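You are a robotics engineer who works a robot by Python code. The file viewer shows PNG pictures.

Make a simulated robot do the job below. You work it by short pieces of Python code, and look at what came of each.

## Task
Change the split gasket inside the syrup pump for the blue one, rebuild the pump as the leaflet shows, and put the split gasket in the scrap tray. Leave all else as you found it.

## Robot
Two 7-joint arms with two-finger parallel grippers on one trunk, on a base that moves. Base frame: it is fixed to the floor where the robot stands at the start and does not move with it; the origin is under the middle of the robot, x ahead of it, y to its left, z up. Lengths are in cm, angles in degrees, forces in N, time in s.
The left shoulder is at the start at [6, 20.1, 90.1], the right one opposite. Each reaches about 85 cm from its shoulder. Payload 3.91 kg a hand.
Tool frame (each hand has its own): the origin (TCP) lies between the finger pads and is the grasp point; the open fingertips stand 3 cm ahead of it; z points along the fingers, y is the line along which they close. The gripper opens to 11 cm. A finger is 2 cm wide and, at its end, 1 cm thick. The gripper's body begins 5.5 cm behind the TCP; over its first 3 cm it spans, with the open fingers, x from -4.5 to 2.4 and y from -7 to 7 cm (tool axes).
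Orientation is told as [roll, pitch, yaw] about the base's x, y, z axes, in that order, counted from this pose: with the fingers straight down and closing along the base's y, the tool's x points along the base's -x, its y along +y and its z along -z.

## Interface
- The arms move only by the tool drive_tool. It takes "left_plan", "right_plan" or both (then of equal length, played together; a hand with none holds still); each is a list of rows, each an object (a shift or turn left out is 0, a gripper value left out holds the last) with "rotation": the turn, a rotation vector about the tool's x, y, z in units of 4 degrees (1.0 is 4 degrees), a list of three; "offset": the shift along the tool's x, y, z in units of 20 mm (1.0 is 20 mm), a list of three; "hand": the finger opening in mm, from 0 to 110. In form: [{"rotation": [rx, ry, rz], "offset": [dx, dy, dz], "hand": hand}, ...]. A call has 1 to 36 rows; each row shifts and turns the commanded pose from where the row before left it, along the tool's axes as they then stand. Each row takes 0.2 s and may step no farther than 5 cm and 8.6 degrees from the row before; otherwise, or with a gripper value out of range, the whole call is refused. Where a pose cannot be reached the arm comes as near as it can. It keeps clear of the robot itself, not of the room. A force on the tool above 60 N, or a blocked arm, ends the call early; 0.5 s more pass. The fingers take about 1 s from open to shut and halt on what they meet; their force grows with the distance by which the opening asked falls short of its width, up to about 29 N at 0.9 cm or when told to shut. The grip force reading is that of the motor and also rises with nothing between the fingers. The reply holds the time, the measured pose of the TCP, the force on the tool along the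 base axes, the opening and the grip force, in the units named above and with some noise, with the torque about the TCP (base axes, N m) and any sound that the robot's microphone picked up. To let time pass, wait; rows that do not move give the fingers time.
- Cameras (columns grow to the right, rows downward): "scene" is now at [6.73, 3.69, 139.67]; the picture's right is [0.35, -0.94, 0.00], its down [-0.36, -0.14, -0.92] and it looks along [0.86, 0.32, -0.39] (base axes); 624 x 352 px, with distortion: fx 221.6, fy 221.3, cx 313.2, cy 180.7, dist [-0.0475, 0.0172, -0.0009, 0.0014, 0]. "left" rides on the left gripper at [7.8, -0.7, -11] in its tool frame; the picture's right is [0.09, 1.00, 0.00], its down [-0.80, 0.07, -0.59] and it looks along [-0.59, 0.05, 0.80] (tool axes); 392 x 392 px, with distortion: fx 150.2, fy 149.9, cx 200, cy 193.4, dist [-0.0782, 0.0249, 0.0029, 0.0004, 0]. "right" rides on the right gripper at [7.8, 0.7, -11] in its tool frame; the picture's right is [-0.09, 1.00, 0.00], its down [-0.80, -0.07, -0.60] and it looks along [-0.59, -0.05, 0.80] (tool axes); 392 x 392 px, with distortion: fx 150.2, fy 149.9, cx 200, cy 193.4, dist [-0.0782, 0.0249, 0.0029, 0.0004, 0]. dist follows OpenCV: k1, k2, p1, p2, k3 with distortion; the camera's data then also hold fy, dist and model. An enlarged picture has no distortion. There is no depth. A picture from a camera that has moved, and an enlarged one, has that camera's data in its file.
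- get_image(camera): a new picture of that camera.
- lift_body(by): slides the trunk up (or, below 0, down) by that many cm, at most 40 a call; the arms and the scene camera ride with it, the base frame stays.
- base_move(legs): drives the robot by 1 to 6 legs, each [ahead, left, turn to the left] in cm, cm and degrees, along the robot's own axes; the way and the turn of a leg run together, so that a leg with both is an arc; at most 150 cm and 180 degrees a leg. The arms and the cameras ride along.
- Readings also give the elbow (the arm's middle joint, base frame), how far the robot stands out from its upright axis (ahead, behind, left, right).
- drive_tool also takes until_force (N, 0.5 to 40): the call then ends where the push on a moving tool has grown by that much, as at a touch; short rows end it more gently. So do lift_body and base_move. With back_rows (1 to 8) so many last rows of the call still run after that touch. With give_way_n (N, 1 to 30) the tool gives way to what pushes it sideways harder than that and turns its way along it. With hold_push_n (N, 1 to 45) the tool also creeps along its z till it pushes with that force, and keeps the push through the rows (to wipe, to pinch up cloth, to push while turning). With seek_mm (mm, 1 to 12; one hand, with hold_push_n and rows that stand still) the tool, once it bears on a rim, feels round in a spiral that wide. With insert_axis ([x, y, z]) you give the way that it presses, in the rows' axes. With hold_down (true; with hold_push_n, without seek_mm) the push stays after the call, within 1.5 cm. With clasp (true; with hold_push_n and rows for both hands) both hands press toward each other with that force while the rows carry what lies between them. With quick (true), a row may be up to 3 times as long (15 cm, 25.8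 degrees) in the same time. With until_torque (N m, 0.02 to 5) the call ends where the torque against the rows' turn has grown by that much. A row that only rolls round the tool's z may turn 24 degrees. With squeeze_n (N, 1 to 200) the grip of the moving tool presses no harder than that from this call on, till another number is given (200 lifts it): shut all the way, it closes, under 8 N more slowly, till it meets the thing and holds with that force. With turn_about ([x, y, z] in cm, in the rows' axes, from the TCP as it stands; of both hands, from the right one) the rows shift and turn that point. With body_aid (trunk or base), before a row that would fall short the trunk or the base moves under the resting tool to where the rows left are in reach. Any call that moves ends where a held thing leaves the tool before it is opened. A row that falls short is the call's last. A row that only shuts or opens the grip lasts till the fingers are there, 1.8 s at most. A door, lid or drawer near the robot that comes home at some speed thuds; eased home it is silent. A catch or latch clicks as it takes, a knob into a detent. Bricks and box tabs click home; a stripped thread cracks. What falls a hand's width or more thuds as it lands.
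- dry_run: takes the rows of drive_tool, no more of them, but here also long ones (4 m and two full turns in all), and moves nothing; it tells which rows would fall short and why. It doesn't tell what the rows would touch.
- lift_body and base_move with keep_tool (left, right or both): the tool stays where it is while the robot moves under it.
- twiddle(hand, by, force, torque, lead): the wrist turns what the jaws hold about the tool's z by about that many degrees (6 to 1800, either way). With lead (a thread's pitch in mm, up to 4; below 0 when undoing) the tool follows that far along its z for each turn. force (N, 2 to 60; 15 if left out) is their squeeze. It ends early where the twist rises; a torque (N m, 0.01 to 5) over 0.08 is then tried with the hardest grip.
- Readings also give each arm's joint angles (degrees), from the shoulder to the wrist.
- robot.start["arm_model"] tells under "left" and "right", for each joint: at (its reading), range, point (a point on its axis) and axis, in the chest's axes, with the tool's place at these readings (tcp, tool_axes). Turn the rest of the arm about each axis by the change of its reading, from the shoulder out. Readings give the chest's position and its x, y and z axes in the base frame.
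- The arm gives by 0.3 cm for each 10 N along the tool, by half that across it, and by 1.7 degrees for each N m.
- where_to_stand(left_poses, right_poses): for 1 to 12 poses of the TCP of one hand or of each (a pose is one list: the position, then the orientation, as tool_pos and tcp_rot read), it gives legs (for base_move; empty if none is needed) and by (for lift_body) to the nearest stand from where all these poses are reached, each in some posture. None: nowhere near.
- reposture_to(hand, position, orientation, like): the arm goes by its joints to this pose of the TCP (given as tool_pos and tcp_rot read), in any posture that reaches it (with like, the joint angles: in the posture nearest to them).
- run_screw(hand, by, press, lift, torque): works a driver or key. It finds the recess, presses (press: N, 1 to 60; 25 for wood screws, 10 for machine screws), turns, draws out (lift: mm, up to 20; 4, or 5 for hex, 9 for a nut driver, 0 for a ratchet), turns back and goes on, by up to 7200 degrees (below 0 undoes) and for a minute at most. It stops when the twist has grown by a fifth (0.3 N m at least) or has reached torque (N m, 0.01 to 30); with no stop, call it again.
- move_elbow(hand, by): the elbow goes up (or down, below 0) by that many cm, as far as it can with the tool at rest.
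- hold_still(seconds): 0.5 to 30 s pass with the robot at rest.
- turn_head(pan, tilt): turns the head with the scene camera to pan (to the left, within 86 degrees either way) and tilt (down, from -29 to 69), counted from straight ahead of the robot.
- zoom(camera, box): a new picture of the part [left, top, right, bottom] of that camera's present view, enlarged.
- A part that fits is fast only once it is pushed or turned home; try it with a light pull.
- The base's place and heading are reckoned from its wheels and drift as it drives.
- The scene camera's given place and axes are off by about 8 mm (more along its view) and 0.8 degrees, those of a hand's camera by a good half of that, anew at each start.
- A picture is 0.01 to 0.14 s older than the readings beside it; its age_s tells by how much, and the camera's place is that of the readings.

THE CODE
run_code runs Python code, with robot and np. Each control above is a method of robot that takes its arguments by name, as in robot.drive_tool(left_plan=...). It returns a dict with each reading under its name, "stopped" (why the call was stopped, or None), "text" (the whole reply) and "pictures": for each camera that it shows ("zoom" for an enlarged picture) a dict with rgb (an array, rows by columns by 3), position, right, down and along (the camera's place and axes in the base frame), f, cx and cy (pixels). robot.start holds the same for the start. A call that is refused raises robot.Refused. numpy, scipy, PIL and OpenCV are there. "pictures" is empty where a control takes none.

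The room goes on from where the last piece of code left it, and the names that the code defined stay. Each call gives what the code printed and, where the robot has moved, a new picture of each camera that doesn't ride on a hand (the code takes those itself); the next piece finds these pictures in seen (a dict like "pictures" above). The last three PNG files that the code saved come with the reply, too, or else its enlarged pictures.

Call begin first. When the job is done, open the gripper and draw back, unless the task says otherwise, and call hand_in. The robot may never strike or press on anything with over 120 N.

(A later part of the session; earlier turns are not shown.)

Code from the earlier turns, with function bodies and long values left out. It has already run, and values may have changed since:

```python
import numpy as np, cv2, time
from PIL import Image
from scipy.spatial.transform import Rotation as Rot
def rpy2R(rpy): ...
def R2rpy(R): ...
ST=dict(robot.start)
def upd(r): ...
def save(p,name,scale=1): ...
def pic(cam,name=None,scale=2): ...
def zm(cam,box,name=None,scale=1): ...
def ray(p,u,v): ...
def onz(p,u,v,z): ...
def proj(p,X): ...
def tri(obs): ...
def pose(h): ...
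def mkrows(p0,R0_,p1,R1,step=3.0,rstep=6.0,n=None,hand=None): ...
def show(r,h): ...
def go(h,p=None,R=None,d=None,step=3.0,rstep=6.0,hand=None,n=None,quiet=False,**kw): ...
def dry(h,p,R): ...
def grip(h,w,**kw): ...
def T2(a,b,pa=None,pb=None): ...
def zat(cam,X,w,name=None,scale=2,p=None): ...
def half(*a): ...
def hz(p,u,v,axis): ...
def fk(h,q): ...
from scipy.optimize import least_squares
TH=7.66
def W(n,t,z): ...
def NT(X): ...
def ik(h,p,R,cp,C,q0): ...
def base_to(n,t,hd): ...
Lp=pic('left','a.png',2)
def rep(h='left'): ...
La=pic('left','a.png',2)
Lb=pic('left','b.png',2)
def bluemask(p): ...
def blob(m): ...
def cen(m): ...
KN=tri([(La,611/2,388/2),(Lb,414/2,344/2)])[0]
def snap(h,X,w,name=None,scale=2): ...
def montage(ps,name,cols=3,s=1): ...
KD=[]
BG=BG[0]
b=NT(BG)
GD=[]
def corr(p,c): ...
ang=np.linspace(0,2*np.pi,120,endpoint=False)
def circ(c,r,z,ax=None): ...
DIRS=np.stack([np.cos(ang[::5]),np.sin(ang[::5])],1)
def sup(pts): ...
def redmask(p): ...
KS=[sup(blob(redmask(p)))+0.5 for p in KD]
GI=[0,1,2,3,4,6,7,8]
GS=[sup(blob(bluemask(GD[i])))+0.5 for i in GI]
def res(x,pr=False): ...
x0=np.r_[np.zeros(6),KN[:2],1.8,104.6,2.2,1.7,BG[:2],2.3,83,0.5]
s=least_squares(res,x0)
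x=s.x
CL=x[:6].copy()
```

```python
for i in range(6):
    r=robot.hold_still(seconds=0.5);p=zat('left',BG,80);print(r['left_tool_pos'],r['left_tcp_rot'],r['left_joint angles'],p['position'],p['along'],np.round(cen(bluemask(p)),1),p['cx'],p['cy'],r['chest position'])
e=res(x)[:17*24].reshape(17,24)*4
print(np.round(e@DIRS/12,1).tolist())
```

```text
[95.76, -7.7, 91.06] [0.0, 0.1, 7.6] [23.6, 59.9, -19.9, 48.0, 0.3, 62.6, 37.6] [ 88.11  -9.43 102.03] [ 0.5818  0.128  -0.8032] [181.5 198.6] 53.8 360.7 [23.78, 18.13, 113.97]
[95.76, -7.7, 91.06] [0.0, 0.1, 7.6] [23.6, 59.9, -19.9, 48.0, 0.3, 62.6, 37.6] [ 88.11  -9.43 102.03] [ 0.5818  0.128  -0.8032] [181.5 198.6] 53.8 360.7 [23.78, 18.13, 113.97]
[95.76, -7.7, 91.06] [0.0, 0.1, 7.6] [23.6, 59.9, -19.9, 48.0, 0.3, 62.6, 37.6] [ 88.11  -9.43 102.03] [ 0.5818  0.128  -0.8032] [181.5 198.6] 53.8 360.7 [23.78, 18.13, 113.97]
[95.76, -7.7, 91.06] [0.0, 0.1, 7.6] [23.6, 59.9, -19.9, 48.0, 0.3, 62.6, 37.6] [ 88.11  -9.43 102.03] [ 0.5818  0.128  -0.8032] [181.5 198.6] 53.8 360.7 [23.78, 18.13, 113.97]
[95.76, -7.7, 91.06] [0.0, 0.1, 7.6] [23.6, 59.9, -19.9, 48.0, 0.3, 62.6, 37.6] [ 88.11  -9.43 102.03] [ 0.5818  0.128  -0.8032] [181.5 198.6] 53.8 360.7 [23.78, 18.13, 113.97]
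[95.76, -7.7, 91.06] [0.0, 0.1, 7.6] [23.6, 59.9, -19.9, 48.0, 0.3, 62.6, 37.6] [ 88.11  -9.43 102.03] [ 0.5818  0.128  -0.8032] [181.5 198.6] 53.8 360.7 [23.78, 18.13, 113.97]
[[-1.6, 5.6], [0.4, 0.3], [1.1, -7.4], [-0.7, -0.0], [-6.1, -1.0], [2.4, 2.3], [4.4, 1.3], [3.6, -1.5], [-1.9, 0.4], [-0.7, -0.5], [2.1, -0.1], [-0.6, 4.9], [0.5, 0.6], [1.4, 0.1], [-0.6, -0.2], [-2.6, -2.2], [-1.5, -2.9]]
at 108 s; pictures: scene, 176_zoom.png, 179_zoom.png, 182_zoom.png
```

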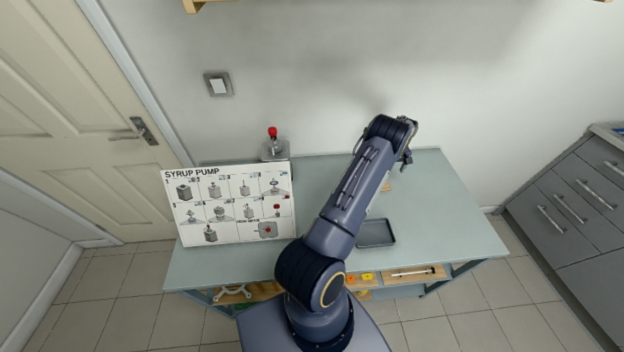

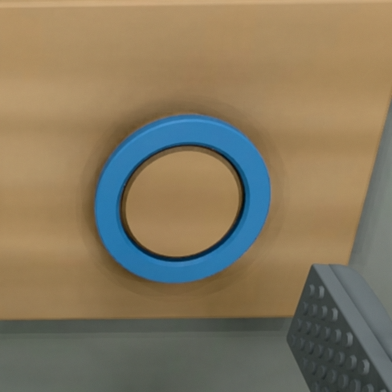

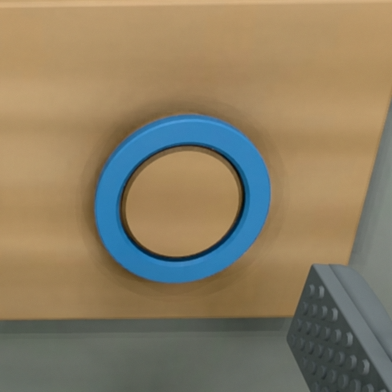

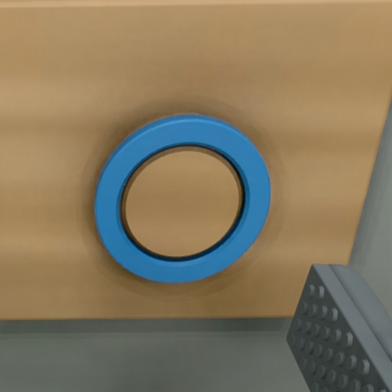

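```python
def camtool(p):
    t,R=p['tool'];return R.T@(p['position']-t),R.T@np.stack([p['right'],p['down'],p['along']],1)
ct=[camtool(p) for p in KD+GD]
print(np.round([c[0] for c in ct],2).tolist())
CP=np.mean([c[0] for c in ct],0);CM=Rot.from_matrix(np.array([c[1] for c in ct])).mean().as_matrix()
print(CP,np.round([np.degrees(Rot.from_matrix(CM.T@c[1]).as_rotvec()) for c in ct],2).tolist())
def fromtool(p):
    q=dict(p);t,R=p['tool'];q['position']=t+R@CP;q['right'],q['down'],q['along']=(R@CM).T;return q
KD0,GD0=KD,GD
KD=[fromtool(p) for p in KD0];GD=[fromtool(p) for p in GD0]
s2=least_squares(res,x0);res(s2.x,True);print(s.cost,s2.cost,np.round(s2.x,2))
KD,GD=KD0,GD0
go('left',W(95,0,92),[0,0,TH],quiet=True)
FD=[]
for w in (110,60,20,0):
    grip('left',w);t,R=pose('left');p=snap('left',t+R@[0,0,2],200 if w>100 else 110 if w>50 else 66);p['w']=ST['left_width'];FD.append(p)
montage(FD,'a.png',2,2)
```

```text
[[7.87, -0.57, -10.94], [7.71, -0.61, -11.08], [7.7, -0.77, -11.0], [7.85, -0.67, -10.98], [7.93, -0.61, -10.94], [7.82, -0.74, -10.95], [7.82, -0.69, -11.17], [7.7, -0.81, -10.94], [7.83, -0.59, -11.06], [7.82, -0.68, -11.21], [7.72, -0.74, -11.07], [7.91, -0.72, -11.04], [7.81, -0.61, -10.89], [7.93, -0.69, -10.99], [7.87, -0.53, -10.92], [7.83, -0.69, -11.19], [7.72, -0.57, -11.04], [7.83, -0.7, -10.96]]
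[  7.81554507  -0.66552566 -11.02049606] [[0.01, 0.04, 0.03], [-0.04, 0.07, -0.14], [0.05, 0.08, -0.05], [-0.1, 0.03, 0.01], [0.04, 0.1, 0.2], [-0.08, 0.02, -0.06], [0.08, 0.08, 0.1], [0.02, 0.01, -0.0], [-0.07, 0.11, -0.11], [0.14, -0.03, -0.01], [0.04, 0.07, -0.11], [0.09, -0.01, -0.13], [-0.15, -0.05, -0.02], [-0.08, -0.1, 0.07], [0.06, -0.07, -0.06], [0.15, -0.04, 0.07], [0.02, -0.13, 0.12], [-0.17, -0.15, 0.08]]
[4.6, 4.5, 7.4, 2.6, 5.3, 3.0, 3.6, 3.6, 1.7, 1.7, 1.8, 0.6, 1.5, 1.0, 1.5, 1.2, 2.0]
171.73170219769642 140.58046702670774 [ 1.0000e-01  1.7000e-01  3.2000e-01  6.2000e-01  2.9000e-01 -3.4000e-01
  9.9140e+01  4.0290e+01  1.7000e+00  1.0456e+02  1.7800e+00  1.6600e+00
  9.5490e+01 -3.9200e+00  2.4600e+00  8.2870e+01  3.3000e-01]
left pos [94.26, 12.27, 91.95] rot [0.0, 0.1, 7.6] F [-0.1, -0.5, -0.4] T [0.0, 0.01, 0.0] w 10.99 gf 0.1 | stop: None
    ["left joints allow a turn about the tool's z of: [220.0, -190.0]"]
left pos [94.25, 12.24, 91.9] rot [-0.3, -0.2, 7.5] F [0.2, 0.5, 0.2] T [0.03, 0.0, -0.02] w 6.02 gf 0.0 | stop: None
    ["left joints allow a turn about the tool's z of: [220.0, -190.0]"]
left pos [94.26, 12.44, 91.93] rot [-0.2, -0.1, 7.5] F [-0.6, -1.4, 0.4] T [-0.01, -0.01, -0.04] w 2.02 gf 0.1 | stop: None
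    ["left joints allow a turn about the tool's z of: [220.0, -190.0]"]
left pos [94.31, 12.42, 91.95] rot [-0.2, -0.1, 7.5] F [0.3, 0.3, -0.3] T [0.01, 0.0, 0.01] w 0.0 gf 21.1 | stop: None
    ["left joints allow a turn about the tool's z of: [220.0, -190.0]"]
at 115 s; pictures: scene, a.png
```

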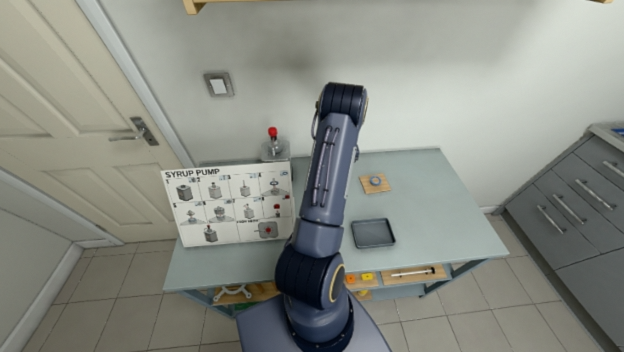

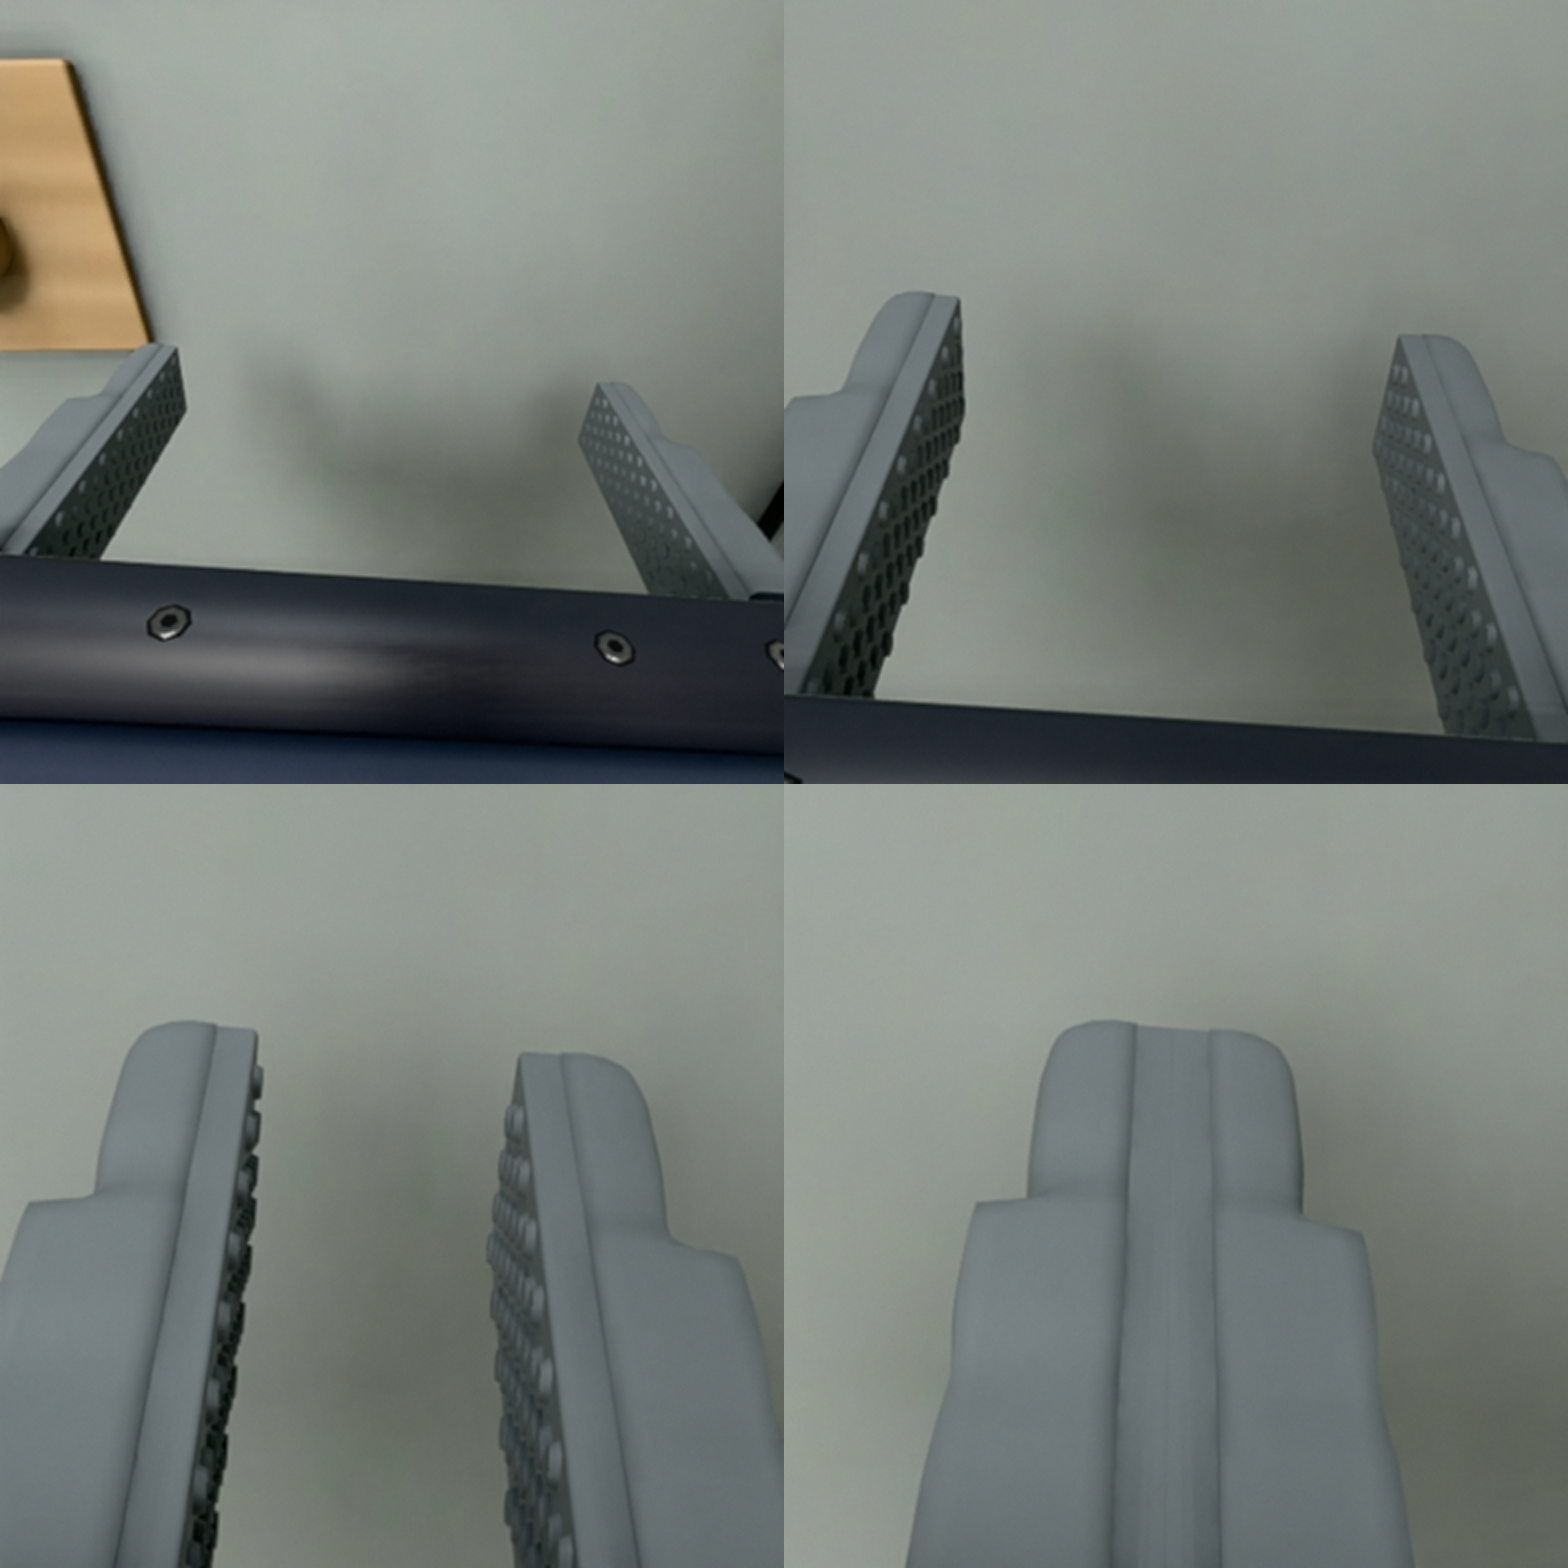

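```python
CP=np.array([7.8,-0.7,-11.])
def intool(p):
    q=dict(p);q['position']=CP.copy();q['right'],q['down'],q['along']=CM.T;return q
FO=[(0,1,-1,178,347),(0,-1,-1,187,411),(0,1,1,598,383),(0,-1,1,578,440),(1,1,-1,176,298),(1,-1,-1,181,410),(1,1,1,614,336),(1,-1,1,588,443),(2,1,-1,258,247),(2,1,1,521,269)]
def fres(c,hw,g):
    return np.concatenate([proj(corr(intool(FD[i]),c),[sx*hw,sy*(FD[i]['w']/2+g),3.0])[0]-(np.array([u,v])-0.5)/2 for i,sx,sy,u,v in FO])
KD=KD0+[fromtool(p) for p in KD0];GD=GD0
def avgcam(p):
    a=fromtool(p);q=dict(p);q['position']=(a['position']+p['position'])/2
    M=Rot.from_matrix(np.array([np.stack([k['right'],k['down'],k['along']],1) for k in(a,p)])).mean().as_matrix();q['right'],q['down'],q['along']=M.T;return q
KD=[avgcam(p) for p in KD0];GD=[avgcam(p) for p in GD0]
def res2(x): return np.r_[res(x[:17])/np.r_[np.ones(17*24)*3,np.ones(6)],fres(x[:6],x[17],x[18])/0.7]
s=least_squares(res2,np.r_[x0,1,0]);x=s.x;res(x[:17],True);print(np.round(x,2),np.round(fres(x[:6],x[17],x[18]),1))
CL=x[:6].copy();print('knob',NT([x[6],x[7],x[9]]),'ring',NT([x[12],x[13],x[15]]))
go('left',W(95,0,84.5),[0,0,TH])
r=go('left',d=[0,0,-2.2],step=0.15,until_force=3)
r=upd(robot.hold_still(seconds=0.7));show(r,'left')
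go('left',d=[0,0,4])
```

```text
[4.8, 2.7, 7.6, 2.2, 5.7, 3.2, 4.0, 2.1, 1.4, 1.9, 1.3, 2.2, 1.1, 0.6, 1.0, 1.2, 2.0]
[ 1.7000e-01 -2.3000e-01  7.0000e-01  3.4000e-01  2.2000e-01 -2.6000e-01
  9.9160e+01  4.0340e+01  1.7100e+00  1.0399e+02  1.7900e+00  1.6600e+00
  9.5530e+01 -3.9000e+00  2.4600e+00  8.2270e+01  3.7000e-01  9.3000e-01
  9.0000e-02] [ 0.2 -0.   0.3 -1.3 -0.4 -0.2 -0.3 -0.4  0.3 -0.2  0.   0.7  0.4 -0.6
  0.5  0.3 -0.3  0.2 -0.3  0.4]
knob [103.65  26.76 103.99] ring [ 94.15 -16.6   82.27]
left pos [94.05, 12.63, 84.49] rot [-0.1, 0.0, 7.6] F [-1.3, 0.2, 0.0] T [0.0, 0.03, 0.02] w 0.0 gf 21.5 | stop: None
    ["left joints allow a turn about the tool's z of: [220.0, -190.0]"]
left pos [94.1, 12.47, 82.98] rot [-0.1, 0.0, 7.6] F [-0.4, 0.2, -1.0] T [0.01, 0.0, -0.02] w 0.0 gf 21.2 | stop: stopped in row 11 (left hand): the force on the tool changed by as much as was asked; the commanded pose now lies on the row's line, as far along as the tool got
    ["left joints allow a turn about the tool's z of: [220.0, -190.0]", "stopped in row 11 (left hand): the force on the tool changed by as much as was asked; the commanded pose now lies on the row's line, as far along as the tool got"]
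left pos [94.1, 12.46, 82.98] rot [-0.1, 0.0, 7.6] F [-0.3, 0.9, -0.8] T [-0.04, -0.02, -0.02] w 0.0 gf 21.3 | stop: None
left pos [94.13, 12.66, 87.03] rot [-0.1, -0.1, 7.6] F [-0.3, -0.4, -1.3] T [0.0, 0.02, -0.02] w 0.0 gf 21.5 | stop: None
    ["left joints allow a turn about the tool's z of: [220.0, -190.0]"]
at 120 s; pictures: scene
```

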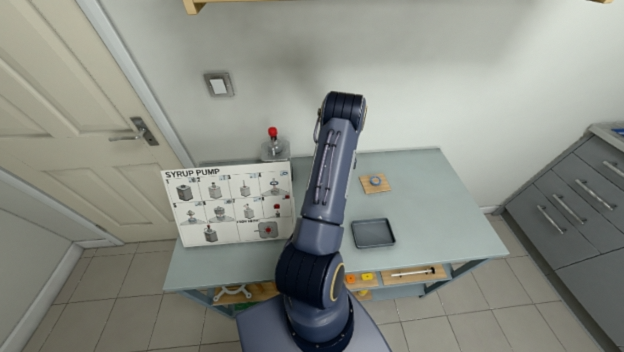

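```python
TZ=80.0
PA=np.array([x[6],x[7],0.]);BG=np.array([x[12],x[13],x[15]])
CMD={}
def go(h,p=None,R=None,d=None,step=3.0,rstep=6.0,hand=None,n=None,quiet=False,settle=0,**kw):
    if h not in CMD: CMD[h]=pose(h)
    p0,Rc=CMD[h]
    if p is None: p=p0.copy()
    p=np.array(p,float)
    if d is not None: p=p+np.array(d,float)
    if R is None: R=Rc
    R=np.array(R,float)
    if R.shape==(3,): R=rpy2R(R)
    rows=mkrows(p0,Rc,p,R,step,rstep,n,hand)+[{'offset':[0,0,0]}]*settle
    while rows:
        r=upd(robot.drive_tool(**{h+'_plan':rows[:36]},**kw)); rows=rows[36:]
        if r['stopped']: break
    pm,Rm=pose(h);F=np.linalg.norm(r[h+'_force'])
    if r['stopped'] or 'hold_push_n' in kw or 'give_way_n' in kw or np.linalg.norm(pm-p)>0.8: CMD[h]=(pm,Rm)
    elif F<2.5 and np.linalg.norm(p-p0)>2: CMD[h]=(p+0.25*(pm-p),R@Rot.from_rotvec(0.25*Rot.from_matrix(R.T@Rm).as_rotvec()).as_matrix())
    else: CMD[h]=(p,R)
    if not quiet: show(r,h)
    return r
def show(r,h):
    F=r[h+'_force']
    print(h,'nt',NT(r[h+'_tool_pos']),'rot',r[h+'_tcp_rot'],'F(ntz)',np.round(NT(F),1),'T',r[h+'_wrist_torque'],'w',r[h+'_width'],'gf',r[h+'_finger_force'],'| stop:',r['stopped'])
    extra=[l for l in r['text'].split('\n') if not any(l.startswith(s) for s in ('time_s','left_','right_','trunk','robot x','stands','chest','head','at ','left joints','right joints','stopped in'))]
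    if extra: print('   ',extra)
def look(P,tgt,up=(0,0,1)):
    z=np.array(tgt,float)-P;z/=np.linalg.norm(z);xx=np.array(up,float);xx-=z*(xx@z);xx/=np.linalg.norm(xx);return np.stack([xx,np.cross(z,xx),z],1)
C=np.array(ST['chest axes']).T;cp=np.array(ST['chest position'])
OB=W(76,-2,95);RO=look(OB,PA+[0,0,95]);print(R2rpy(RO),ST['right_joint angles'],NT(ST['right_tool_pos']))
for q0 in ([-60,40,0,60,0,0,150],[-60,40,0,60,0,0,-150],[-60,60,-60,60,60,0,150],[-20,60,60,60,-60,0,-150],[-60,40,0,60,90,30,90],[-60,40,0,60,-90,30,-90]):
    q,e,pts=ik('right',OB,RO,cp,C,np.array(q0,float));print(np.round(q),round(e,2),'elbow',NT(pts[3]),'wr',NT(pts[5]))
dry('right',OB,RO)
```

```text
solution.py:74: UserWarning: Gimbal lock detected. Setting third angle to zero since it is not possible to uniquely determine all angles.
[126.21881728  90.           0.        ] [-30.1, -19.5, -18.1, 87.4, -27.8, 113.4, 2.4] [  1.53 -20.54 134.  ]
[-20. 113.  59.  49.  18.  43.  62.] 0.0 elbow [ 32.48 -20.32 105.08] wr [ 61.79 -16.78  95.  ]
[ -53.  102.  -21.   49.  -65.  -77. -135.] 0.0 elbow [ 41.38  -7.1  116.52] wr [ 61.79 -16.77  94.99]
[-44. 100.  -2.  49.  95.  67.  42.] 0.0 elbow [ 39.54 -11.98 116.33] wr [ 61.8  -16.78  95.  ]
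[ -33.  102.   22.   49. -110.  -56. -136.] 0.0 elbow [ 36.72 -17.03 113.56] wr [ 61.79 -16.77  94.99]
[-41. 100.   5.  49.  89.  64.  42.] 0.0 elbow [ 38.79 -13.55 115.83] wr [ 61.79 -16.78  95.  ]
[ -36.  101.   16.   49. -104.  -59. -137.] 0.0 elbow [ 37.46 -15.91 114.51] wr [ 61.79 -16.77  94.99]
every row is in reach
at 120 s; pictures: scene
```

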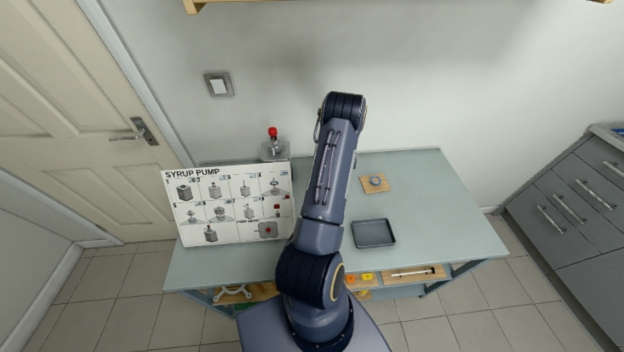

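```python
PN=NT(PA)
go('left',W(98,3,113),[0,0,TH],hand=70)
go('left',PA+[0,0,113],[0,0,TH])
OB=W(75,-3,97);RO=look(OB,PA+[0,0,104])
dry('right',W(45,-35,110),RO)
go('right',W(45,-35,110),RO);rep('right')
dry('right',OB,RO)
```

```text
left nt [ 97.78   2.93 113.18] rot [-0.1, 0.0, 7.6] F(ntz) [-0.6 -0.1 -0.3] T [0.0, 0.02, -0.01] w 7.03 gf 0.0 | stop: None
left nt [103.69  26.75 112.91] rot [-0.1, 0.0, 7.6] F(ntz) [0.8 0.1 0.3] T [0.02, -0.01, 0.0] w 7.03 gf 0.1 | stop: None
every row is in reach
right nt [ 45.04 -34.91 109.99] rot [179.3, 80.2, 53.0] F(ntz) [-0.1 -1.  -0.9] T [0.0, 0.04, 0.03] w 11.03 gf 0.0 | stop: None
[ 45.04 -34.91 109.99] [179.3, 80.2, 53.0] [1.8, 70.3, 3.7, 58.6, 63.8, 102.8, 55.6] elb [ 15.62 -29.1  124.6 ] chest [ 26.14  14.87 114.23]
every row is in reach
at 130 s; pictures: scene
```

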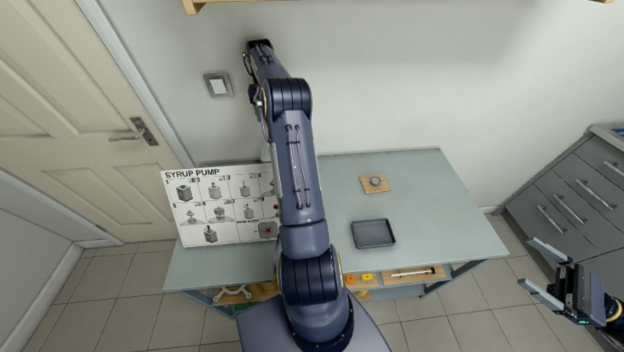

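```python
go('right',OB,RO,hand=20);rep('right')
pr=pic('right','a.png',2)
Rz=zat('right',PA+[0,0,103],66,'b.png')
Lz=zat('left',PA+[0,0,104],90,'c.png')
print(ST['chest position'],NT(ST['left_tool_pos']))
```

```text
right nt [74.88 -2.93 97.07] rot [-179.4, 80.2, 54.4] F(ntz) [-0.  -0.9  0.4] T [0.02, 0.02, 0.02] w 1.99 gf 0.0 | stop: None
[74.88 -2.93 97.07] [-179.4, 80.2, 54.4] [-32.0, 102.8, 19.8, 49.8, 78.2, 65.0, 37.9] elb [ 36.37 -17.43 113.18] chest [ 26.32  14.91 114.29]
[24.1, 18.29, 114.29] [103.79  26.59 112.93]
at 134 s; pictures: scene, a.png, b.png, c.png
```

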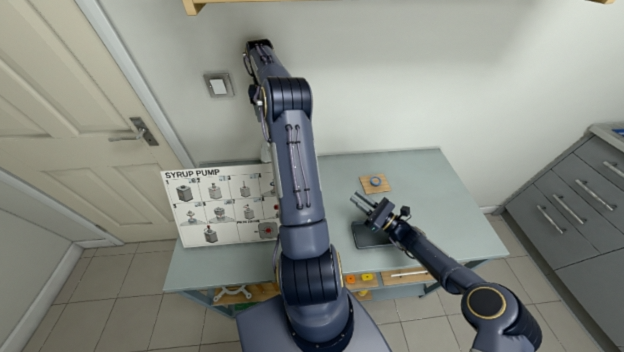

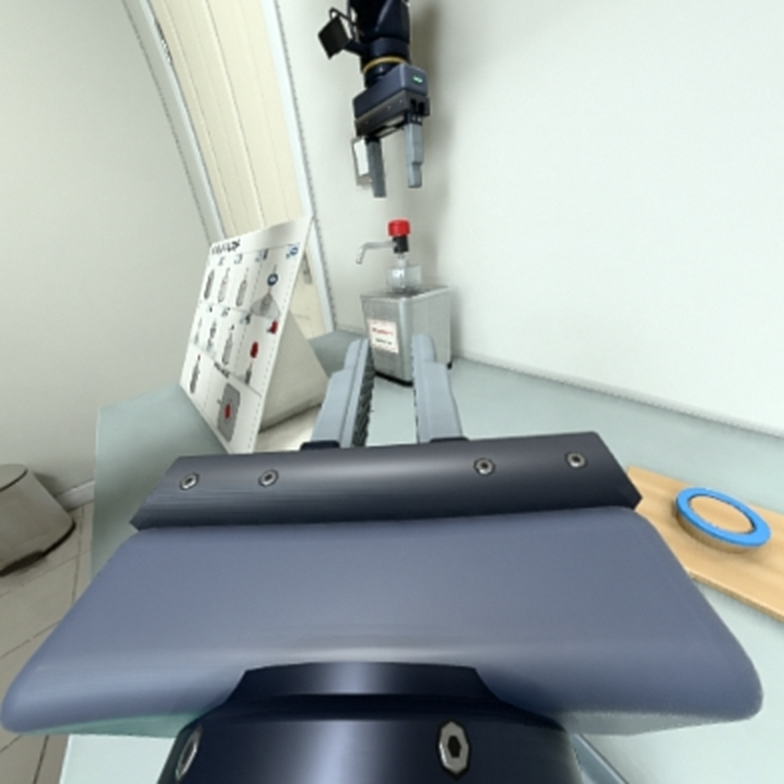

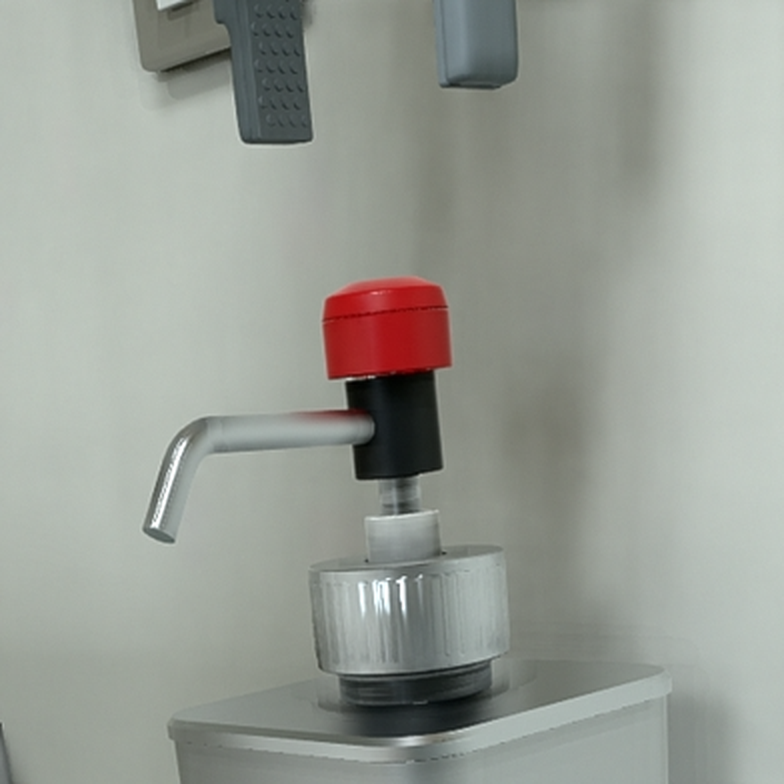

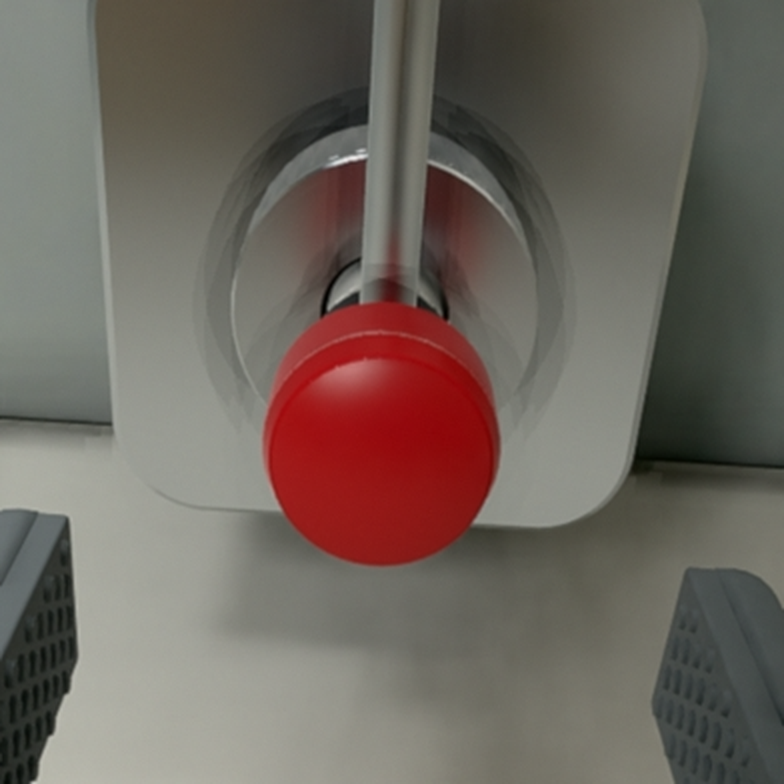

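```python
def side(p,u,v,axis=None):
    axis=PA if axis is None else axis
    o,w=ray(p,u/2-0.25,v/2-0.25);d=axis[:2]-o[:2];d/=np.linalg.norm(d);t=((axis[:2]-o[:2])@d)/(w[:2]@d);X=o+t*w
    return np.array([(X[:2]-axis[:2])@np.array([d[1],-d[0]]),X[2]])
t,R=pose('left')
print('tips pred',proj(Rz,[t+R@[0,3.6,3],t+R@[0,-3.6,3]])*2)
def pair(n,a,b,p=None):
    A=side(p or Rz,*a);B=side(p or Rz,*b);print(n,'dia %.2f mid %.2f z %.2f'%(B[0]-A[0],(A[0]+B[0])/2,(A[1]+B[1])/2))
pair('tips',(279,141),(469,87))
pair('knob top',(326,296),(443,286));pair('knob seam',(322,321),(448,309));pair('knob bot',(329,378),(452,367))
pair('hub bot',(356,477),(442,469));pair('rod',(380,497),(421,493));pair('guide top',(365,518),(439,512))
pair('collar top',(309,567),(503,549));pair('collar bot',(319,668),(509,650));pair('neck bot',(340,697),(492,684))
print('dome',side(Rz,384,277))
Rz0=Rz;Lz0=Lz
q=corr(Lz,CL)
a=onz(q,403/2,10/2,102.7);b=onz(q,390/2,270/2,102.7);print(NT(a),NT(b),np.degrees(np.arctan2(*(NT(b)-NT(a))[1::-1])))
a=onz(q,215/2,508/2,95.2);b=onz(q,530/2,527/2,95.2);print(NT(a),NT(b),NT(onz(q,103/2,200/2,95.2)),NT(onz(q,683/2,200/2,95.2)))
```

```text
tips pred [[297.14866587 132.6209854 ]
 [478.77458409  81.17367026]]
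tips dia 5.21 mid -0.07 z 109.84
knob top dia 3.29 mid -0.15 z 105.69
knob seam dia 3.57 mid -0.19 z 105.10
knob bot dia 3.53 mid -0.16 z 103.65
hub bot dia 2.53 mid -0.14 z 101.03
rod dia 1.21 mid -0.15 z 100.44
guide top dia 2.19 mid -0.15 z 99.89
collar top dia 5.82 mid -0.14 z 98.70
collar bot dia 5.85 mid -0.14 z 95.82
neck bot dia 4.71 mid -0.15 z 94.89
dome [ -0.12769735 106.02597259]
[ 98.29  26.58 102.7 ] [101.85  26.72 102.7 ] 2.252044345402572
[109.83  23.17  95.2 ] [109.62  30.83  95.2 ] [103.03  20.77  95.2 ] [101.92  32.84  95.2 ]
at 134 s; pictures: none, as the robot has not moved
```

```python
def both(X,name='a.png',wl=90,wr=66,XR=None,s=2):
    global Lz,Rz
    Lz=zat('left',X,wl);Lz['tool']=pose('left');Rz=zat('right',X if XR is None else XR,wr);montage([Lz,Rz],name,2,s)
def hold(sec=0.8,h='left'):
    r=upd(robot.hold_still(seconds=sec));show(r,h);return r
YW=TH
go('left',PA+[0,0,107.0],[0,0,YW],hand=55,step=1.0)
hold()
both(PA+[0,0,104],'a.png')
grip('left',0,squeeze_n=12);hold()
G_knob=pose('left')
both(PA+[0,0,104],'b.png')
go('left',d=[0,0,0.6],step=0.1,until_force=5);hold()
both(PA+[0,0,104],'c.png')
```

```text
left nt [103.77  26.81 107.02] rot [0.0, 0.1, 7.6] F(ntz) [-0.2 -0.3 -0.4] T [-0.02, 0.02, -0.01] w 5.54 gf 0.1 | stop: None
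left nt [103.77  26.81 107.01] rot [0.0, 0.1, 7.6] F(ntz) [-0.4 -0.8  0. ] T [-0.02, 0.01, 0.0] w 5.54 gf 0.0 | stop: None
left nt [103.73  26.83 106.97] rot [0.0, 0.1, 7.6] F(ntz) [ 0.4 -0.6  0.6] T [-0.07, -0.04, -0.01] w 3.43 gf 11.1 | stop: None
left nt [103.72  26.84 106.97] rot [0.0, 0.0, 7.6] F(ntz) [ 0.4 -1.3  0. ] T [-0.04, -0.05, 0.0] w 3.43 gf 11.2 | stop: None
left nt [103.72  26.83 107.73] rot [0.0, 0.2, 7.4] F(ntz) [ 0.4 -0.7 -1.6] T [-0.01, 0.02, -0.02] w 3.43 gf 11.1 | stop: None
left nt [103.7   26.89 107.77] rot [0.0, 0.2, 7.4] F(ntz) [-0.1 -0.2 -0.6] T [-0.01, 0.0, 0.05] w 3.43 gf 10.9 | stop: None
at 142 s; pictures: scene, a.png, b.png, c.png
```

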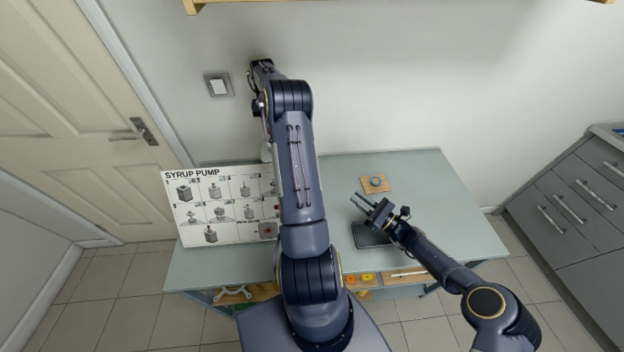

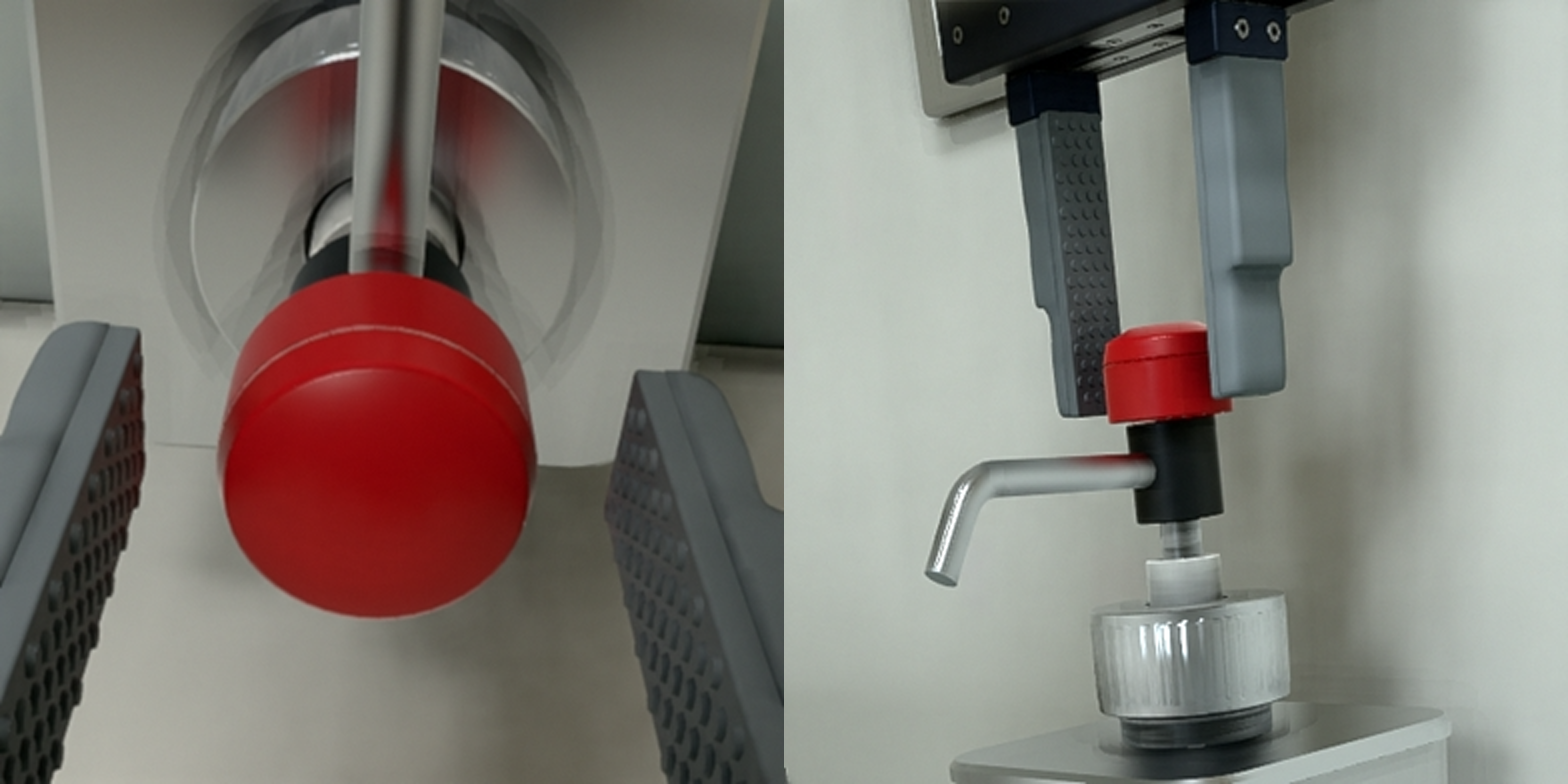

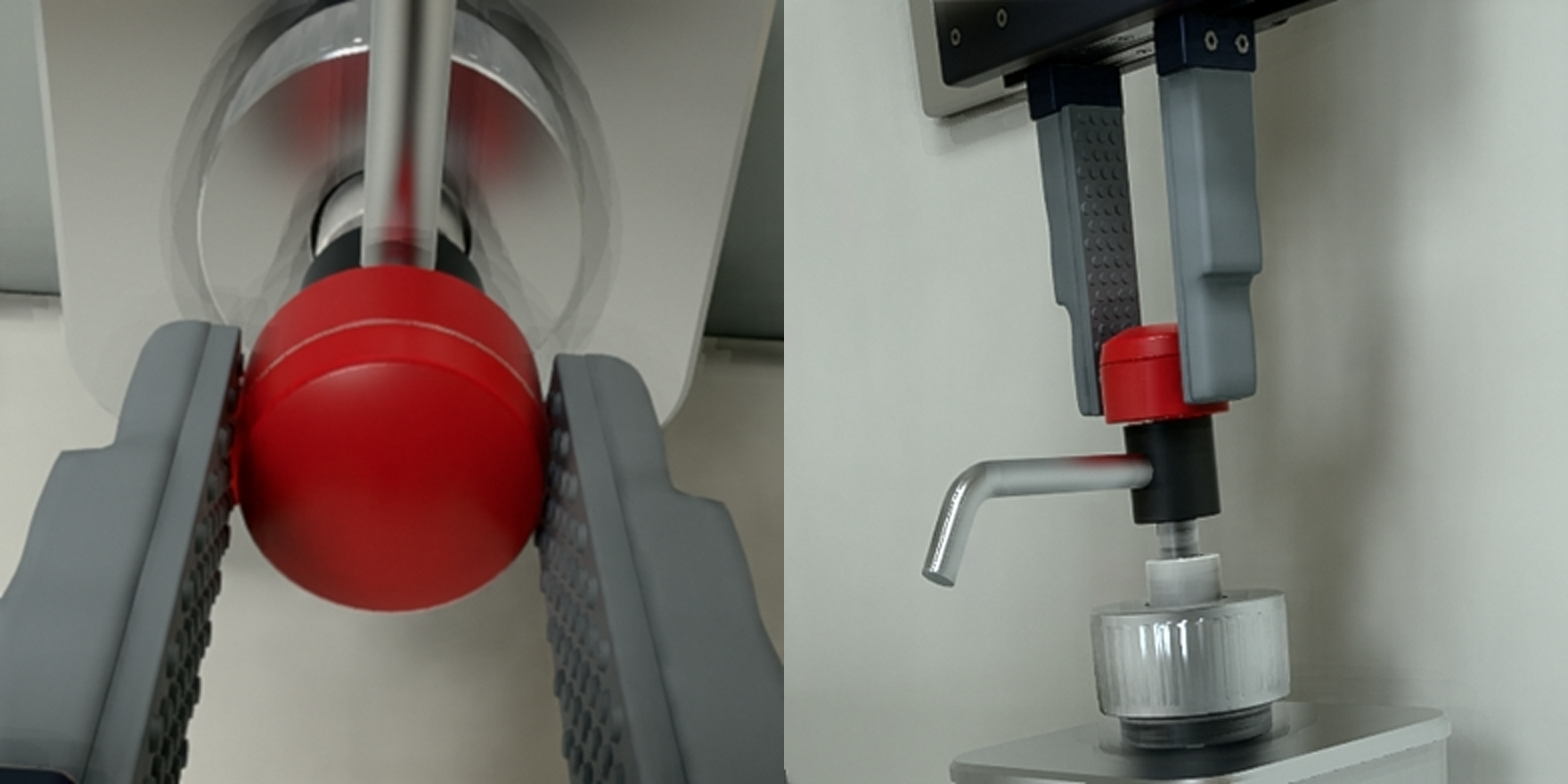

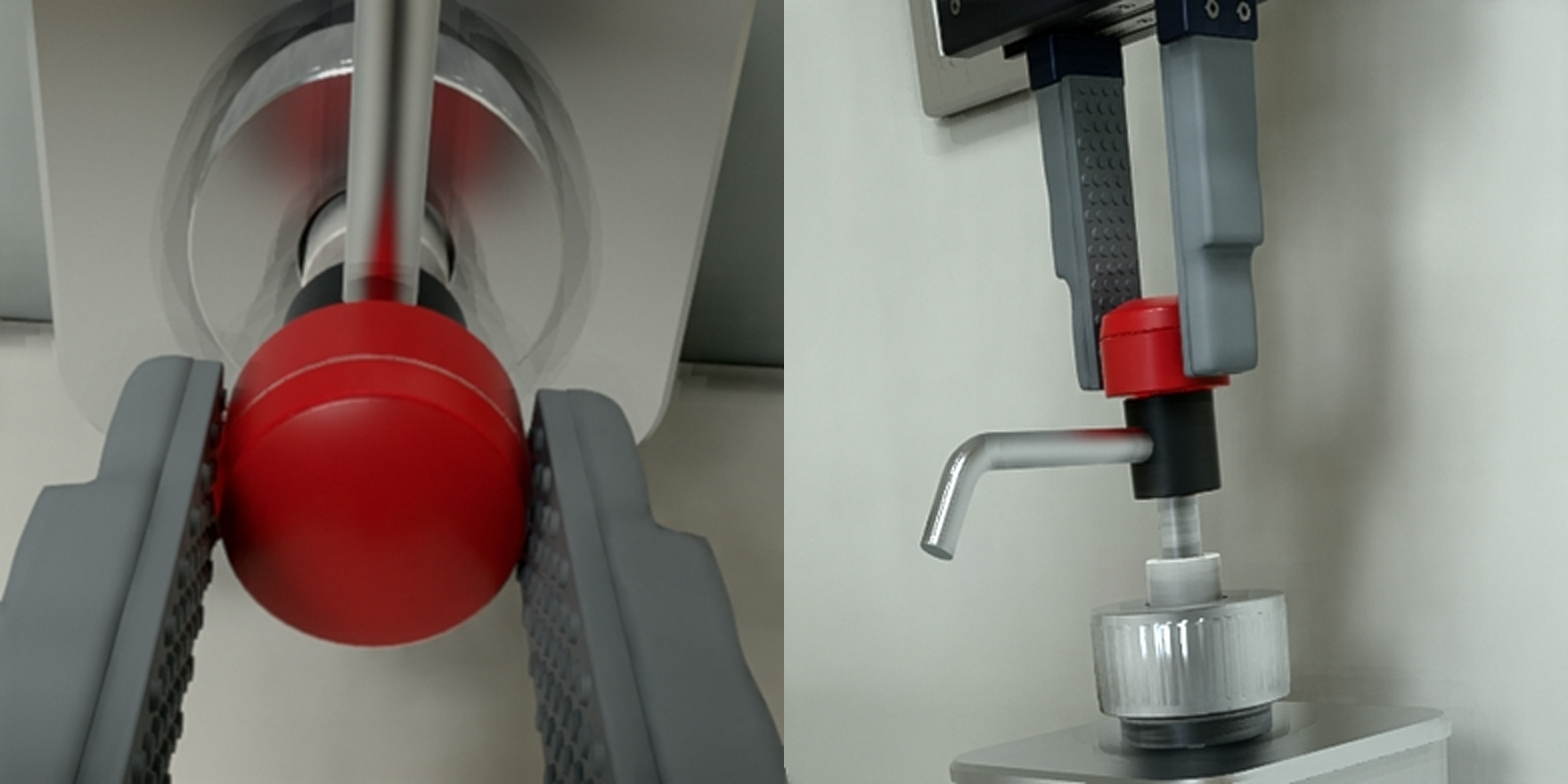

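```python
ims=[]
for dn,dt in [(0,-0.12),(0,-0.08),(0.12,0.08),(-0.24,0),(0.12,0)]:
    go('left',d=W(dn,dt,0),n=2,quiet=True);hold(0.8);ims.append(zat('right',PA+[0,0,103],66))
montage(ims,'a.png',3,1.3)
```

```text
left nt [103.68  26.68 107.76] rot [0.1, 0.3, 7.4] F(ntz) [-0.5  0.4 -1.1] T [0.09, -0.01, -0.02] w 3.43 gf 11.4 | stop: None
left nt [103.75  26.75 107.6 ] rot [0.1, 0.2, 7.4] F(ntz) [-0.2  1.6 -1.9] T [0.11, -0.03, -0.02] w 3.43 gf 11.7 | stop: None
left nt [103.8   26.74 107.56] rot [0.2, 0.2, 7.6] F(ntz) [-0.9  1.2 -0.9] T [0.07, 0.04, 0.0] w 3.43 gf 11.7 | stop: None
left nt [103.64  26.71 107.55] rot [0.3, -0.1, 7.6] F(ntz) [ 1.2  0.4 -1. ] T [0.11, -0.11, -0.01] w 3.43 gf 11.0 | stop: None
left nt [103.78  26.64 107.65] rot [0.1, 0.2, 7.5] F(ntz) [-0.2  0.9 -0.6] T [0.1, 0.02, -0.02] w 3.43 gf 11.8 | stop: None
at 149 s; pictures: scene, a.png
```

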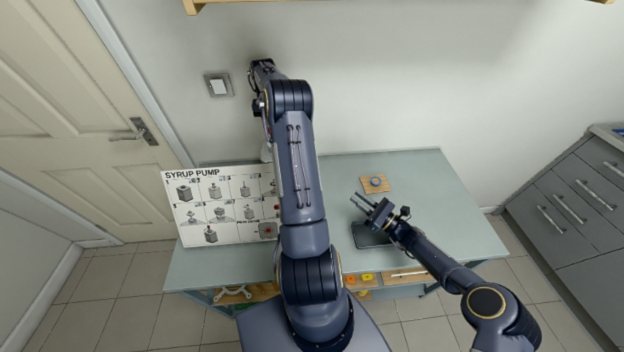

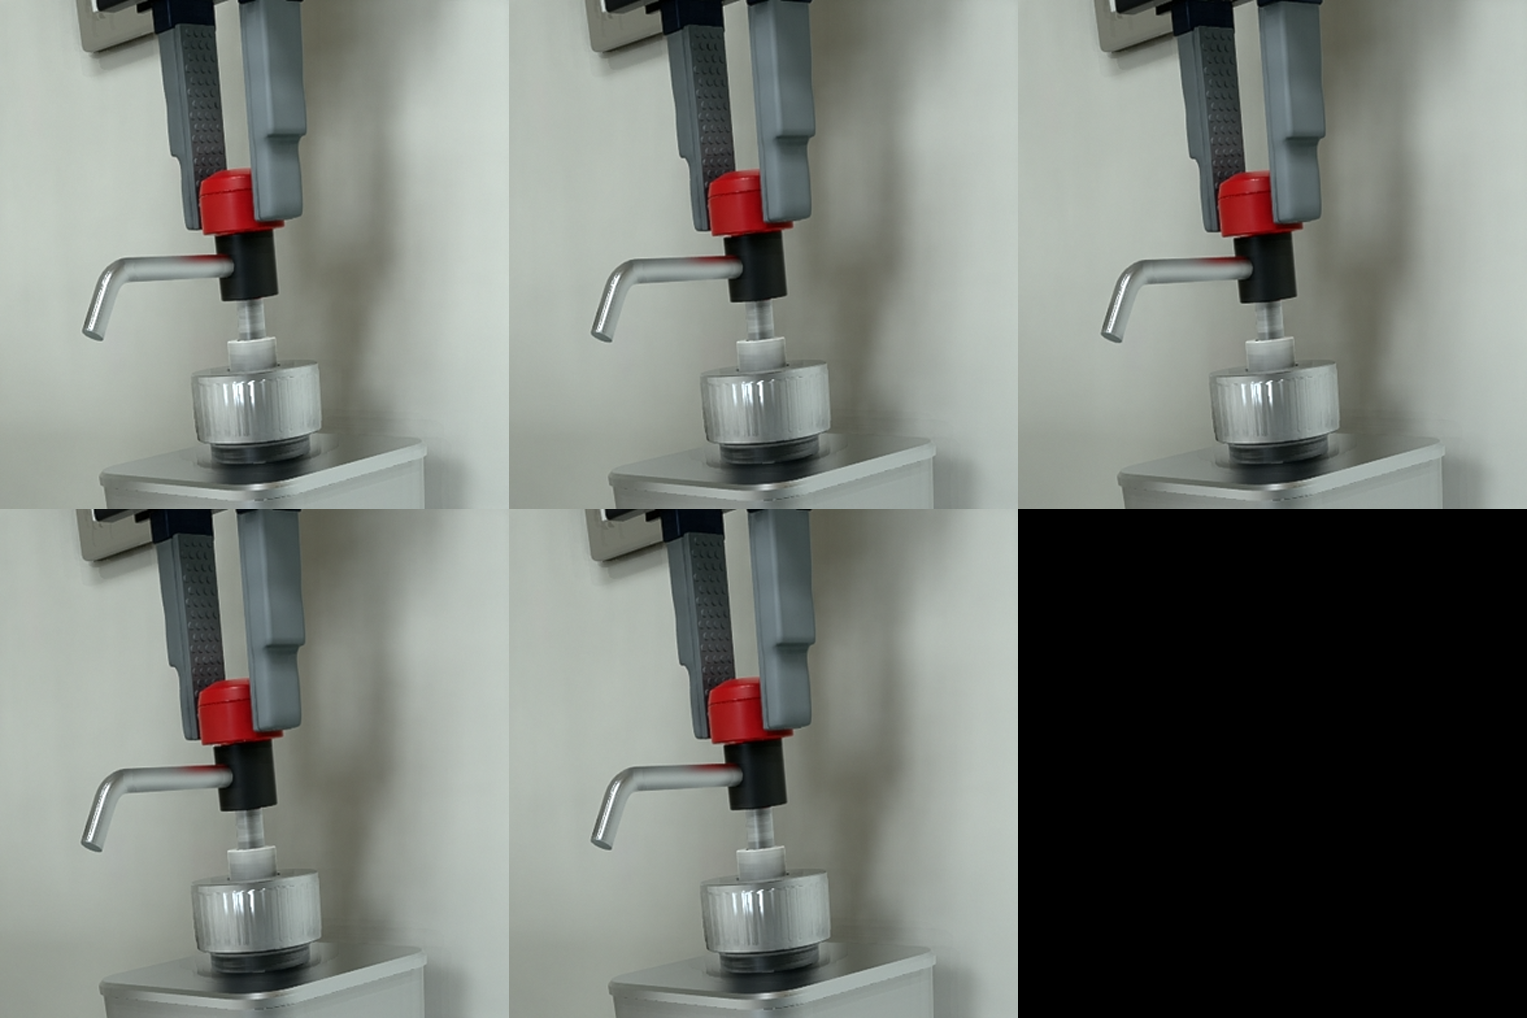

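```python
ims=[]
go('left',d=W(0,0.13,0),n=2,quiet=True);hold(1.0);ims.append(zat('right',PA+[0,0,103.5],40));ims.append(zat('left',PA+[0,0,104],100))
go('left',R=[0,0,YW+10],rstep=2,until_torque=0.15);hold(1.0);ims.append(zat('right',PA+[0,0,103.5],40));ims.append(zat('left',PA+[0,0,104],100))
go('left',R=[0,0,YW],rstep=2,until_torque=0.15);hold(1.0);ims.append(zat('right',PA+[0,0,103.5],40));ims.append(zat('left',PA+[0,0,104],100))
montage(ims[::2]+ims[1::2],'a.png',3,1.3)
```

```text
left nt [103.67  26.72 107.61] rot [0.0, 0.1, 7.5] F(ntz) [-0.5  0.6 -0.8] T [0.0, -0.03, -0.02] w 3.43 gf 11.9 | stop: None
left nt [103.63  26.79 107.7 ] rot [0.2, 0.1, 17.7] F(ntz) [-0.6  0.2 -0.7] T [0.04, -0.06, 0.01] w 3.43 gf 11.8 | stop: None
left nt [103.62  26.79 107.68] rot [0.2, 0.1, 17.7] F(ntz) [ 0.6 -0.8 -1.5] T [-0.02, -0.03, 0.02] w 3.43 gf 11.1 | stop: None
left nt [103.58  26.75 107.71] rot [0.2, 0.0, 7.9] F(ntz) [ 0.4  0.1 -1.7] T [0.04, 0.0, -0.01] w 3.43 gf 11.2 | stop: None
left nt [103.57  26.75 107.76] rot [0.2, 0.0, 7.9] F(ntz) [ 1.2  0.4 -0.1] T [0.01, -0.03, -0.01] w 3.43 gf 11.6 | stop: None
at 156 s; pictures: scene, a.png
```

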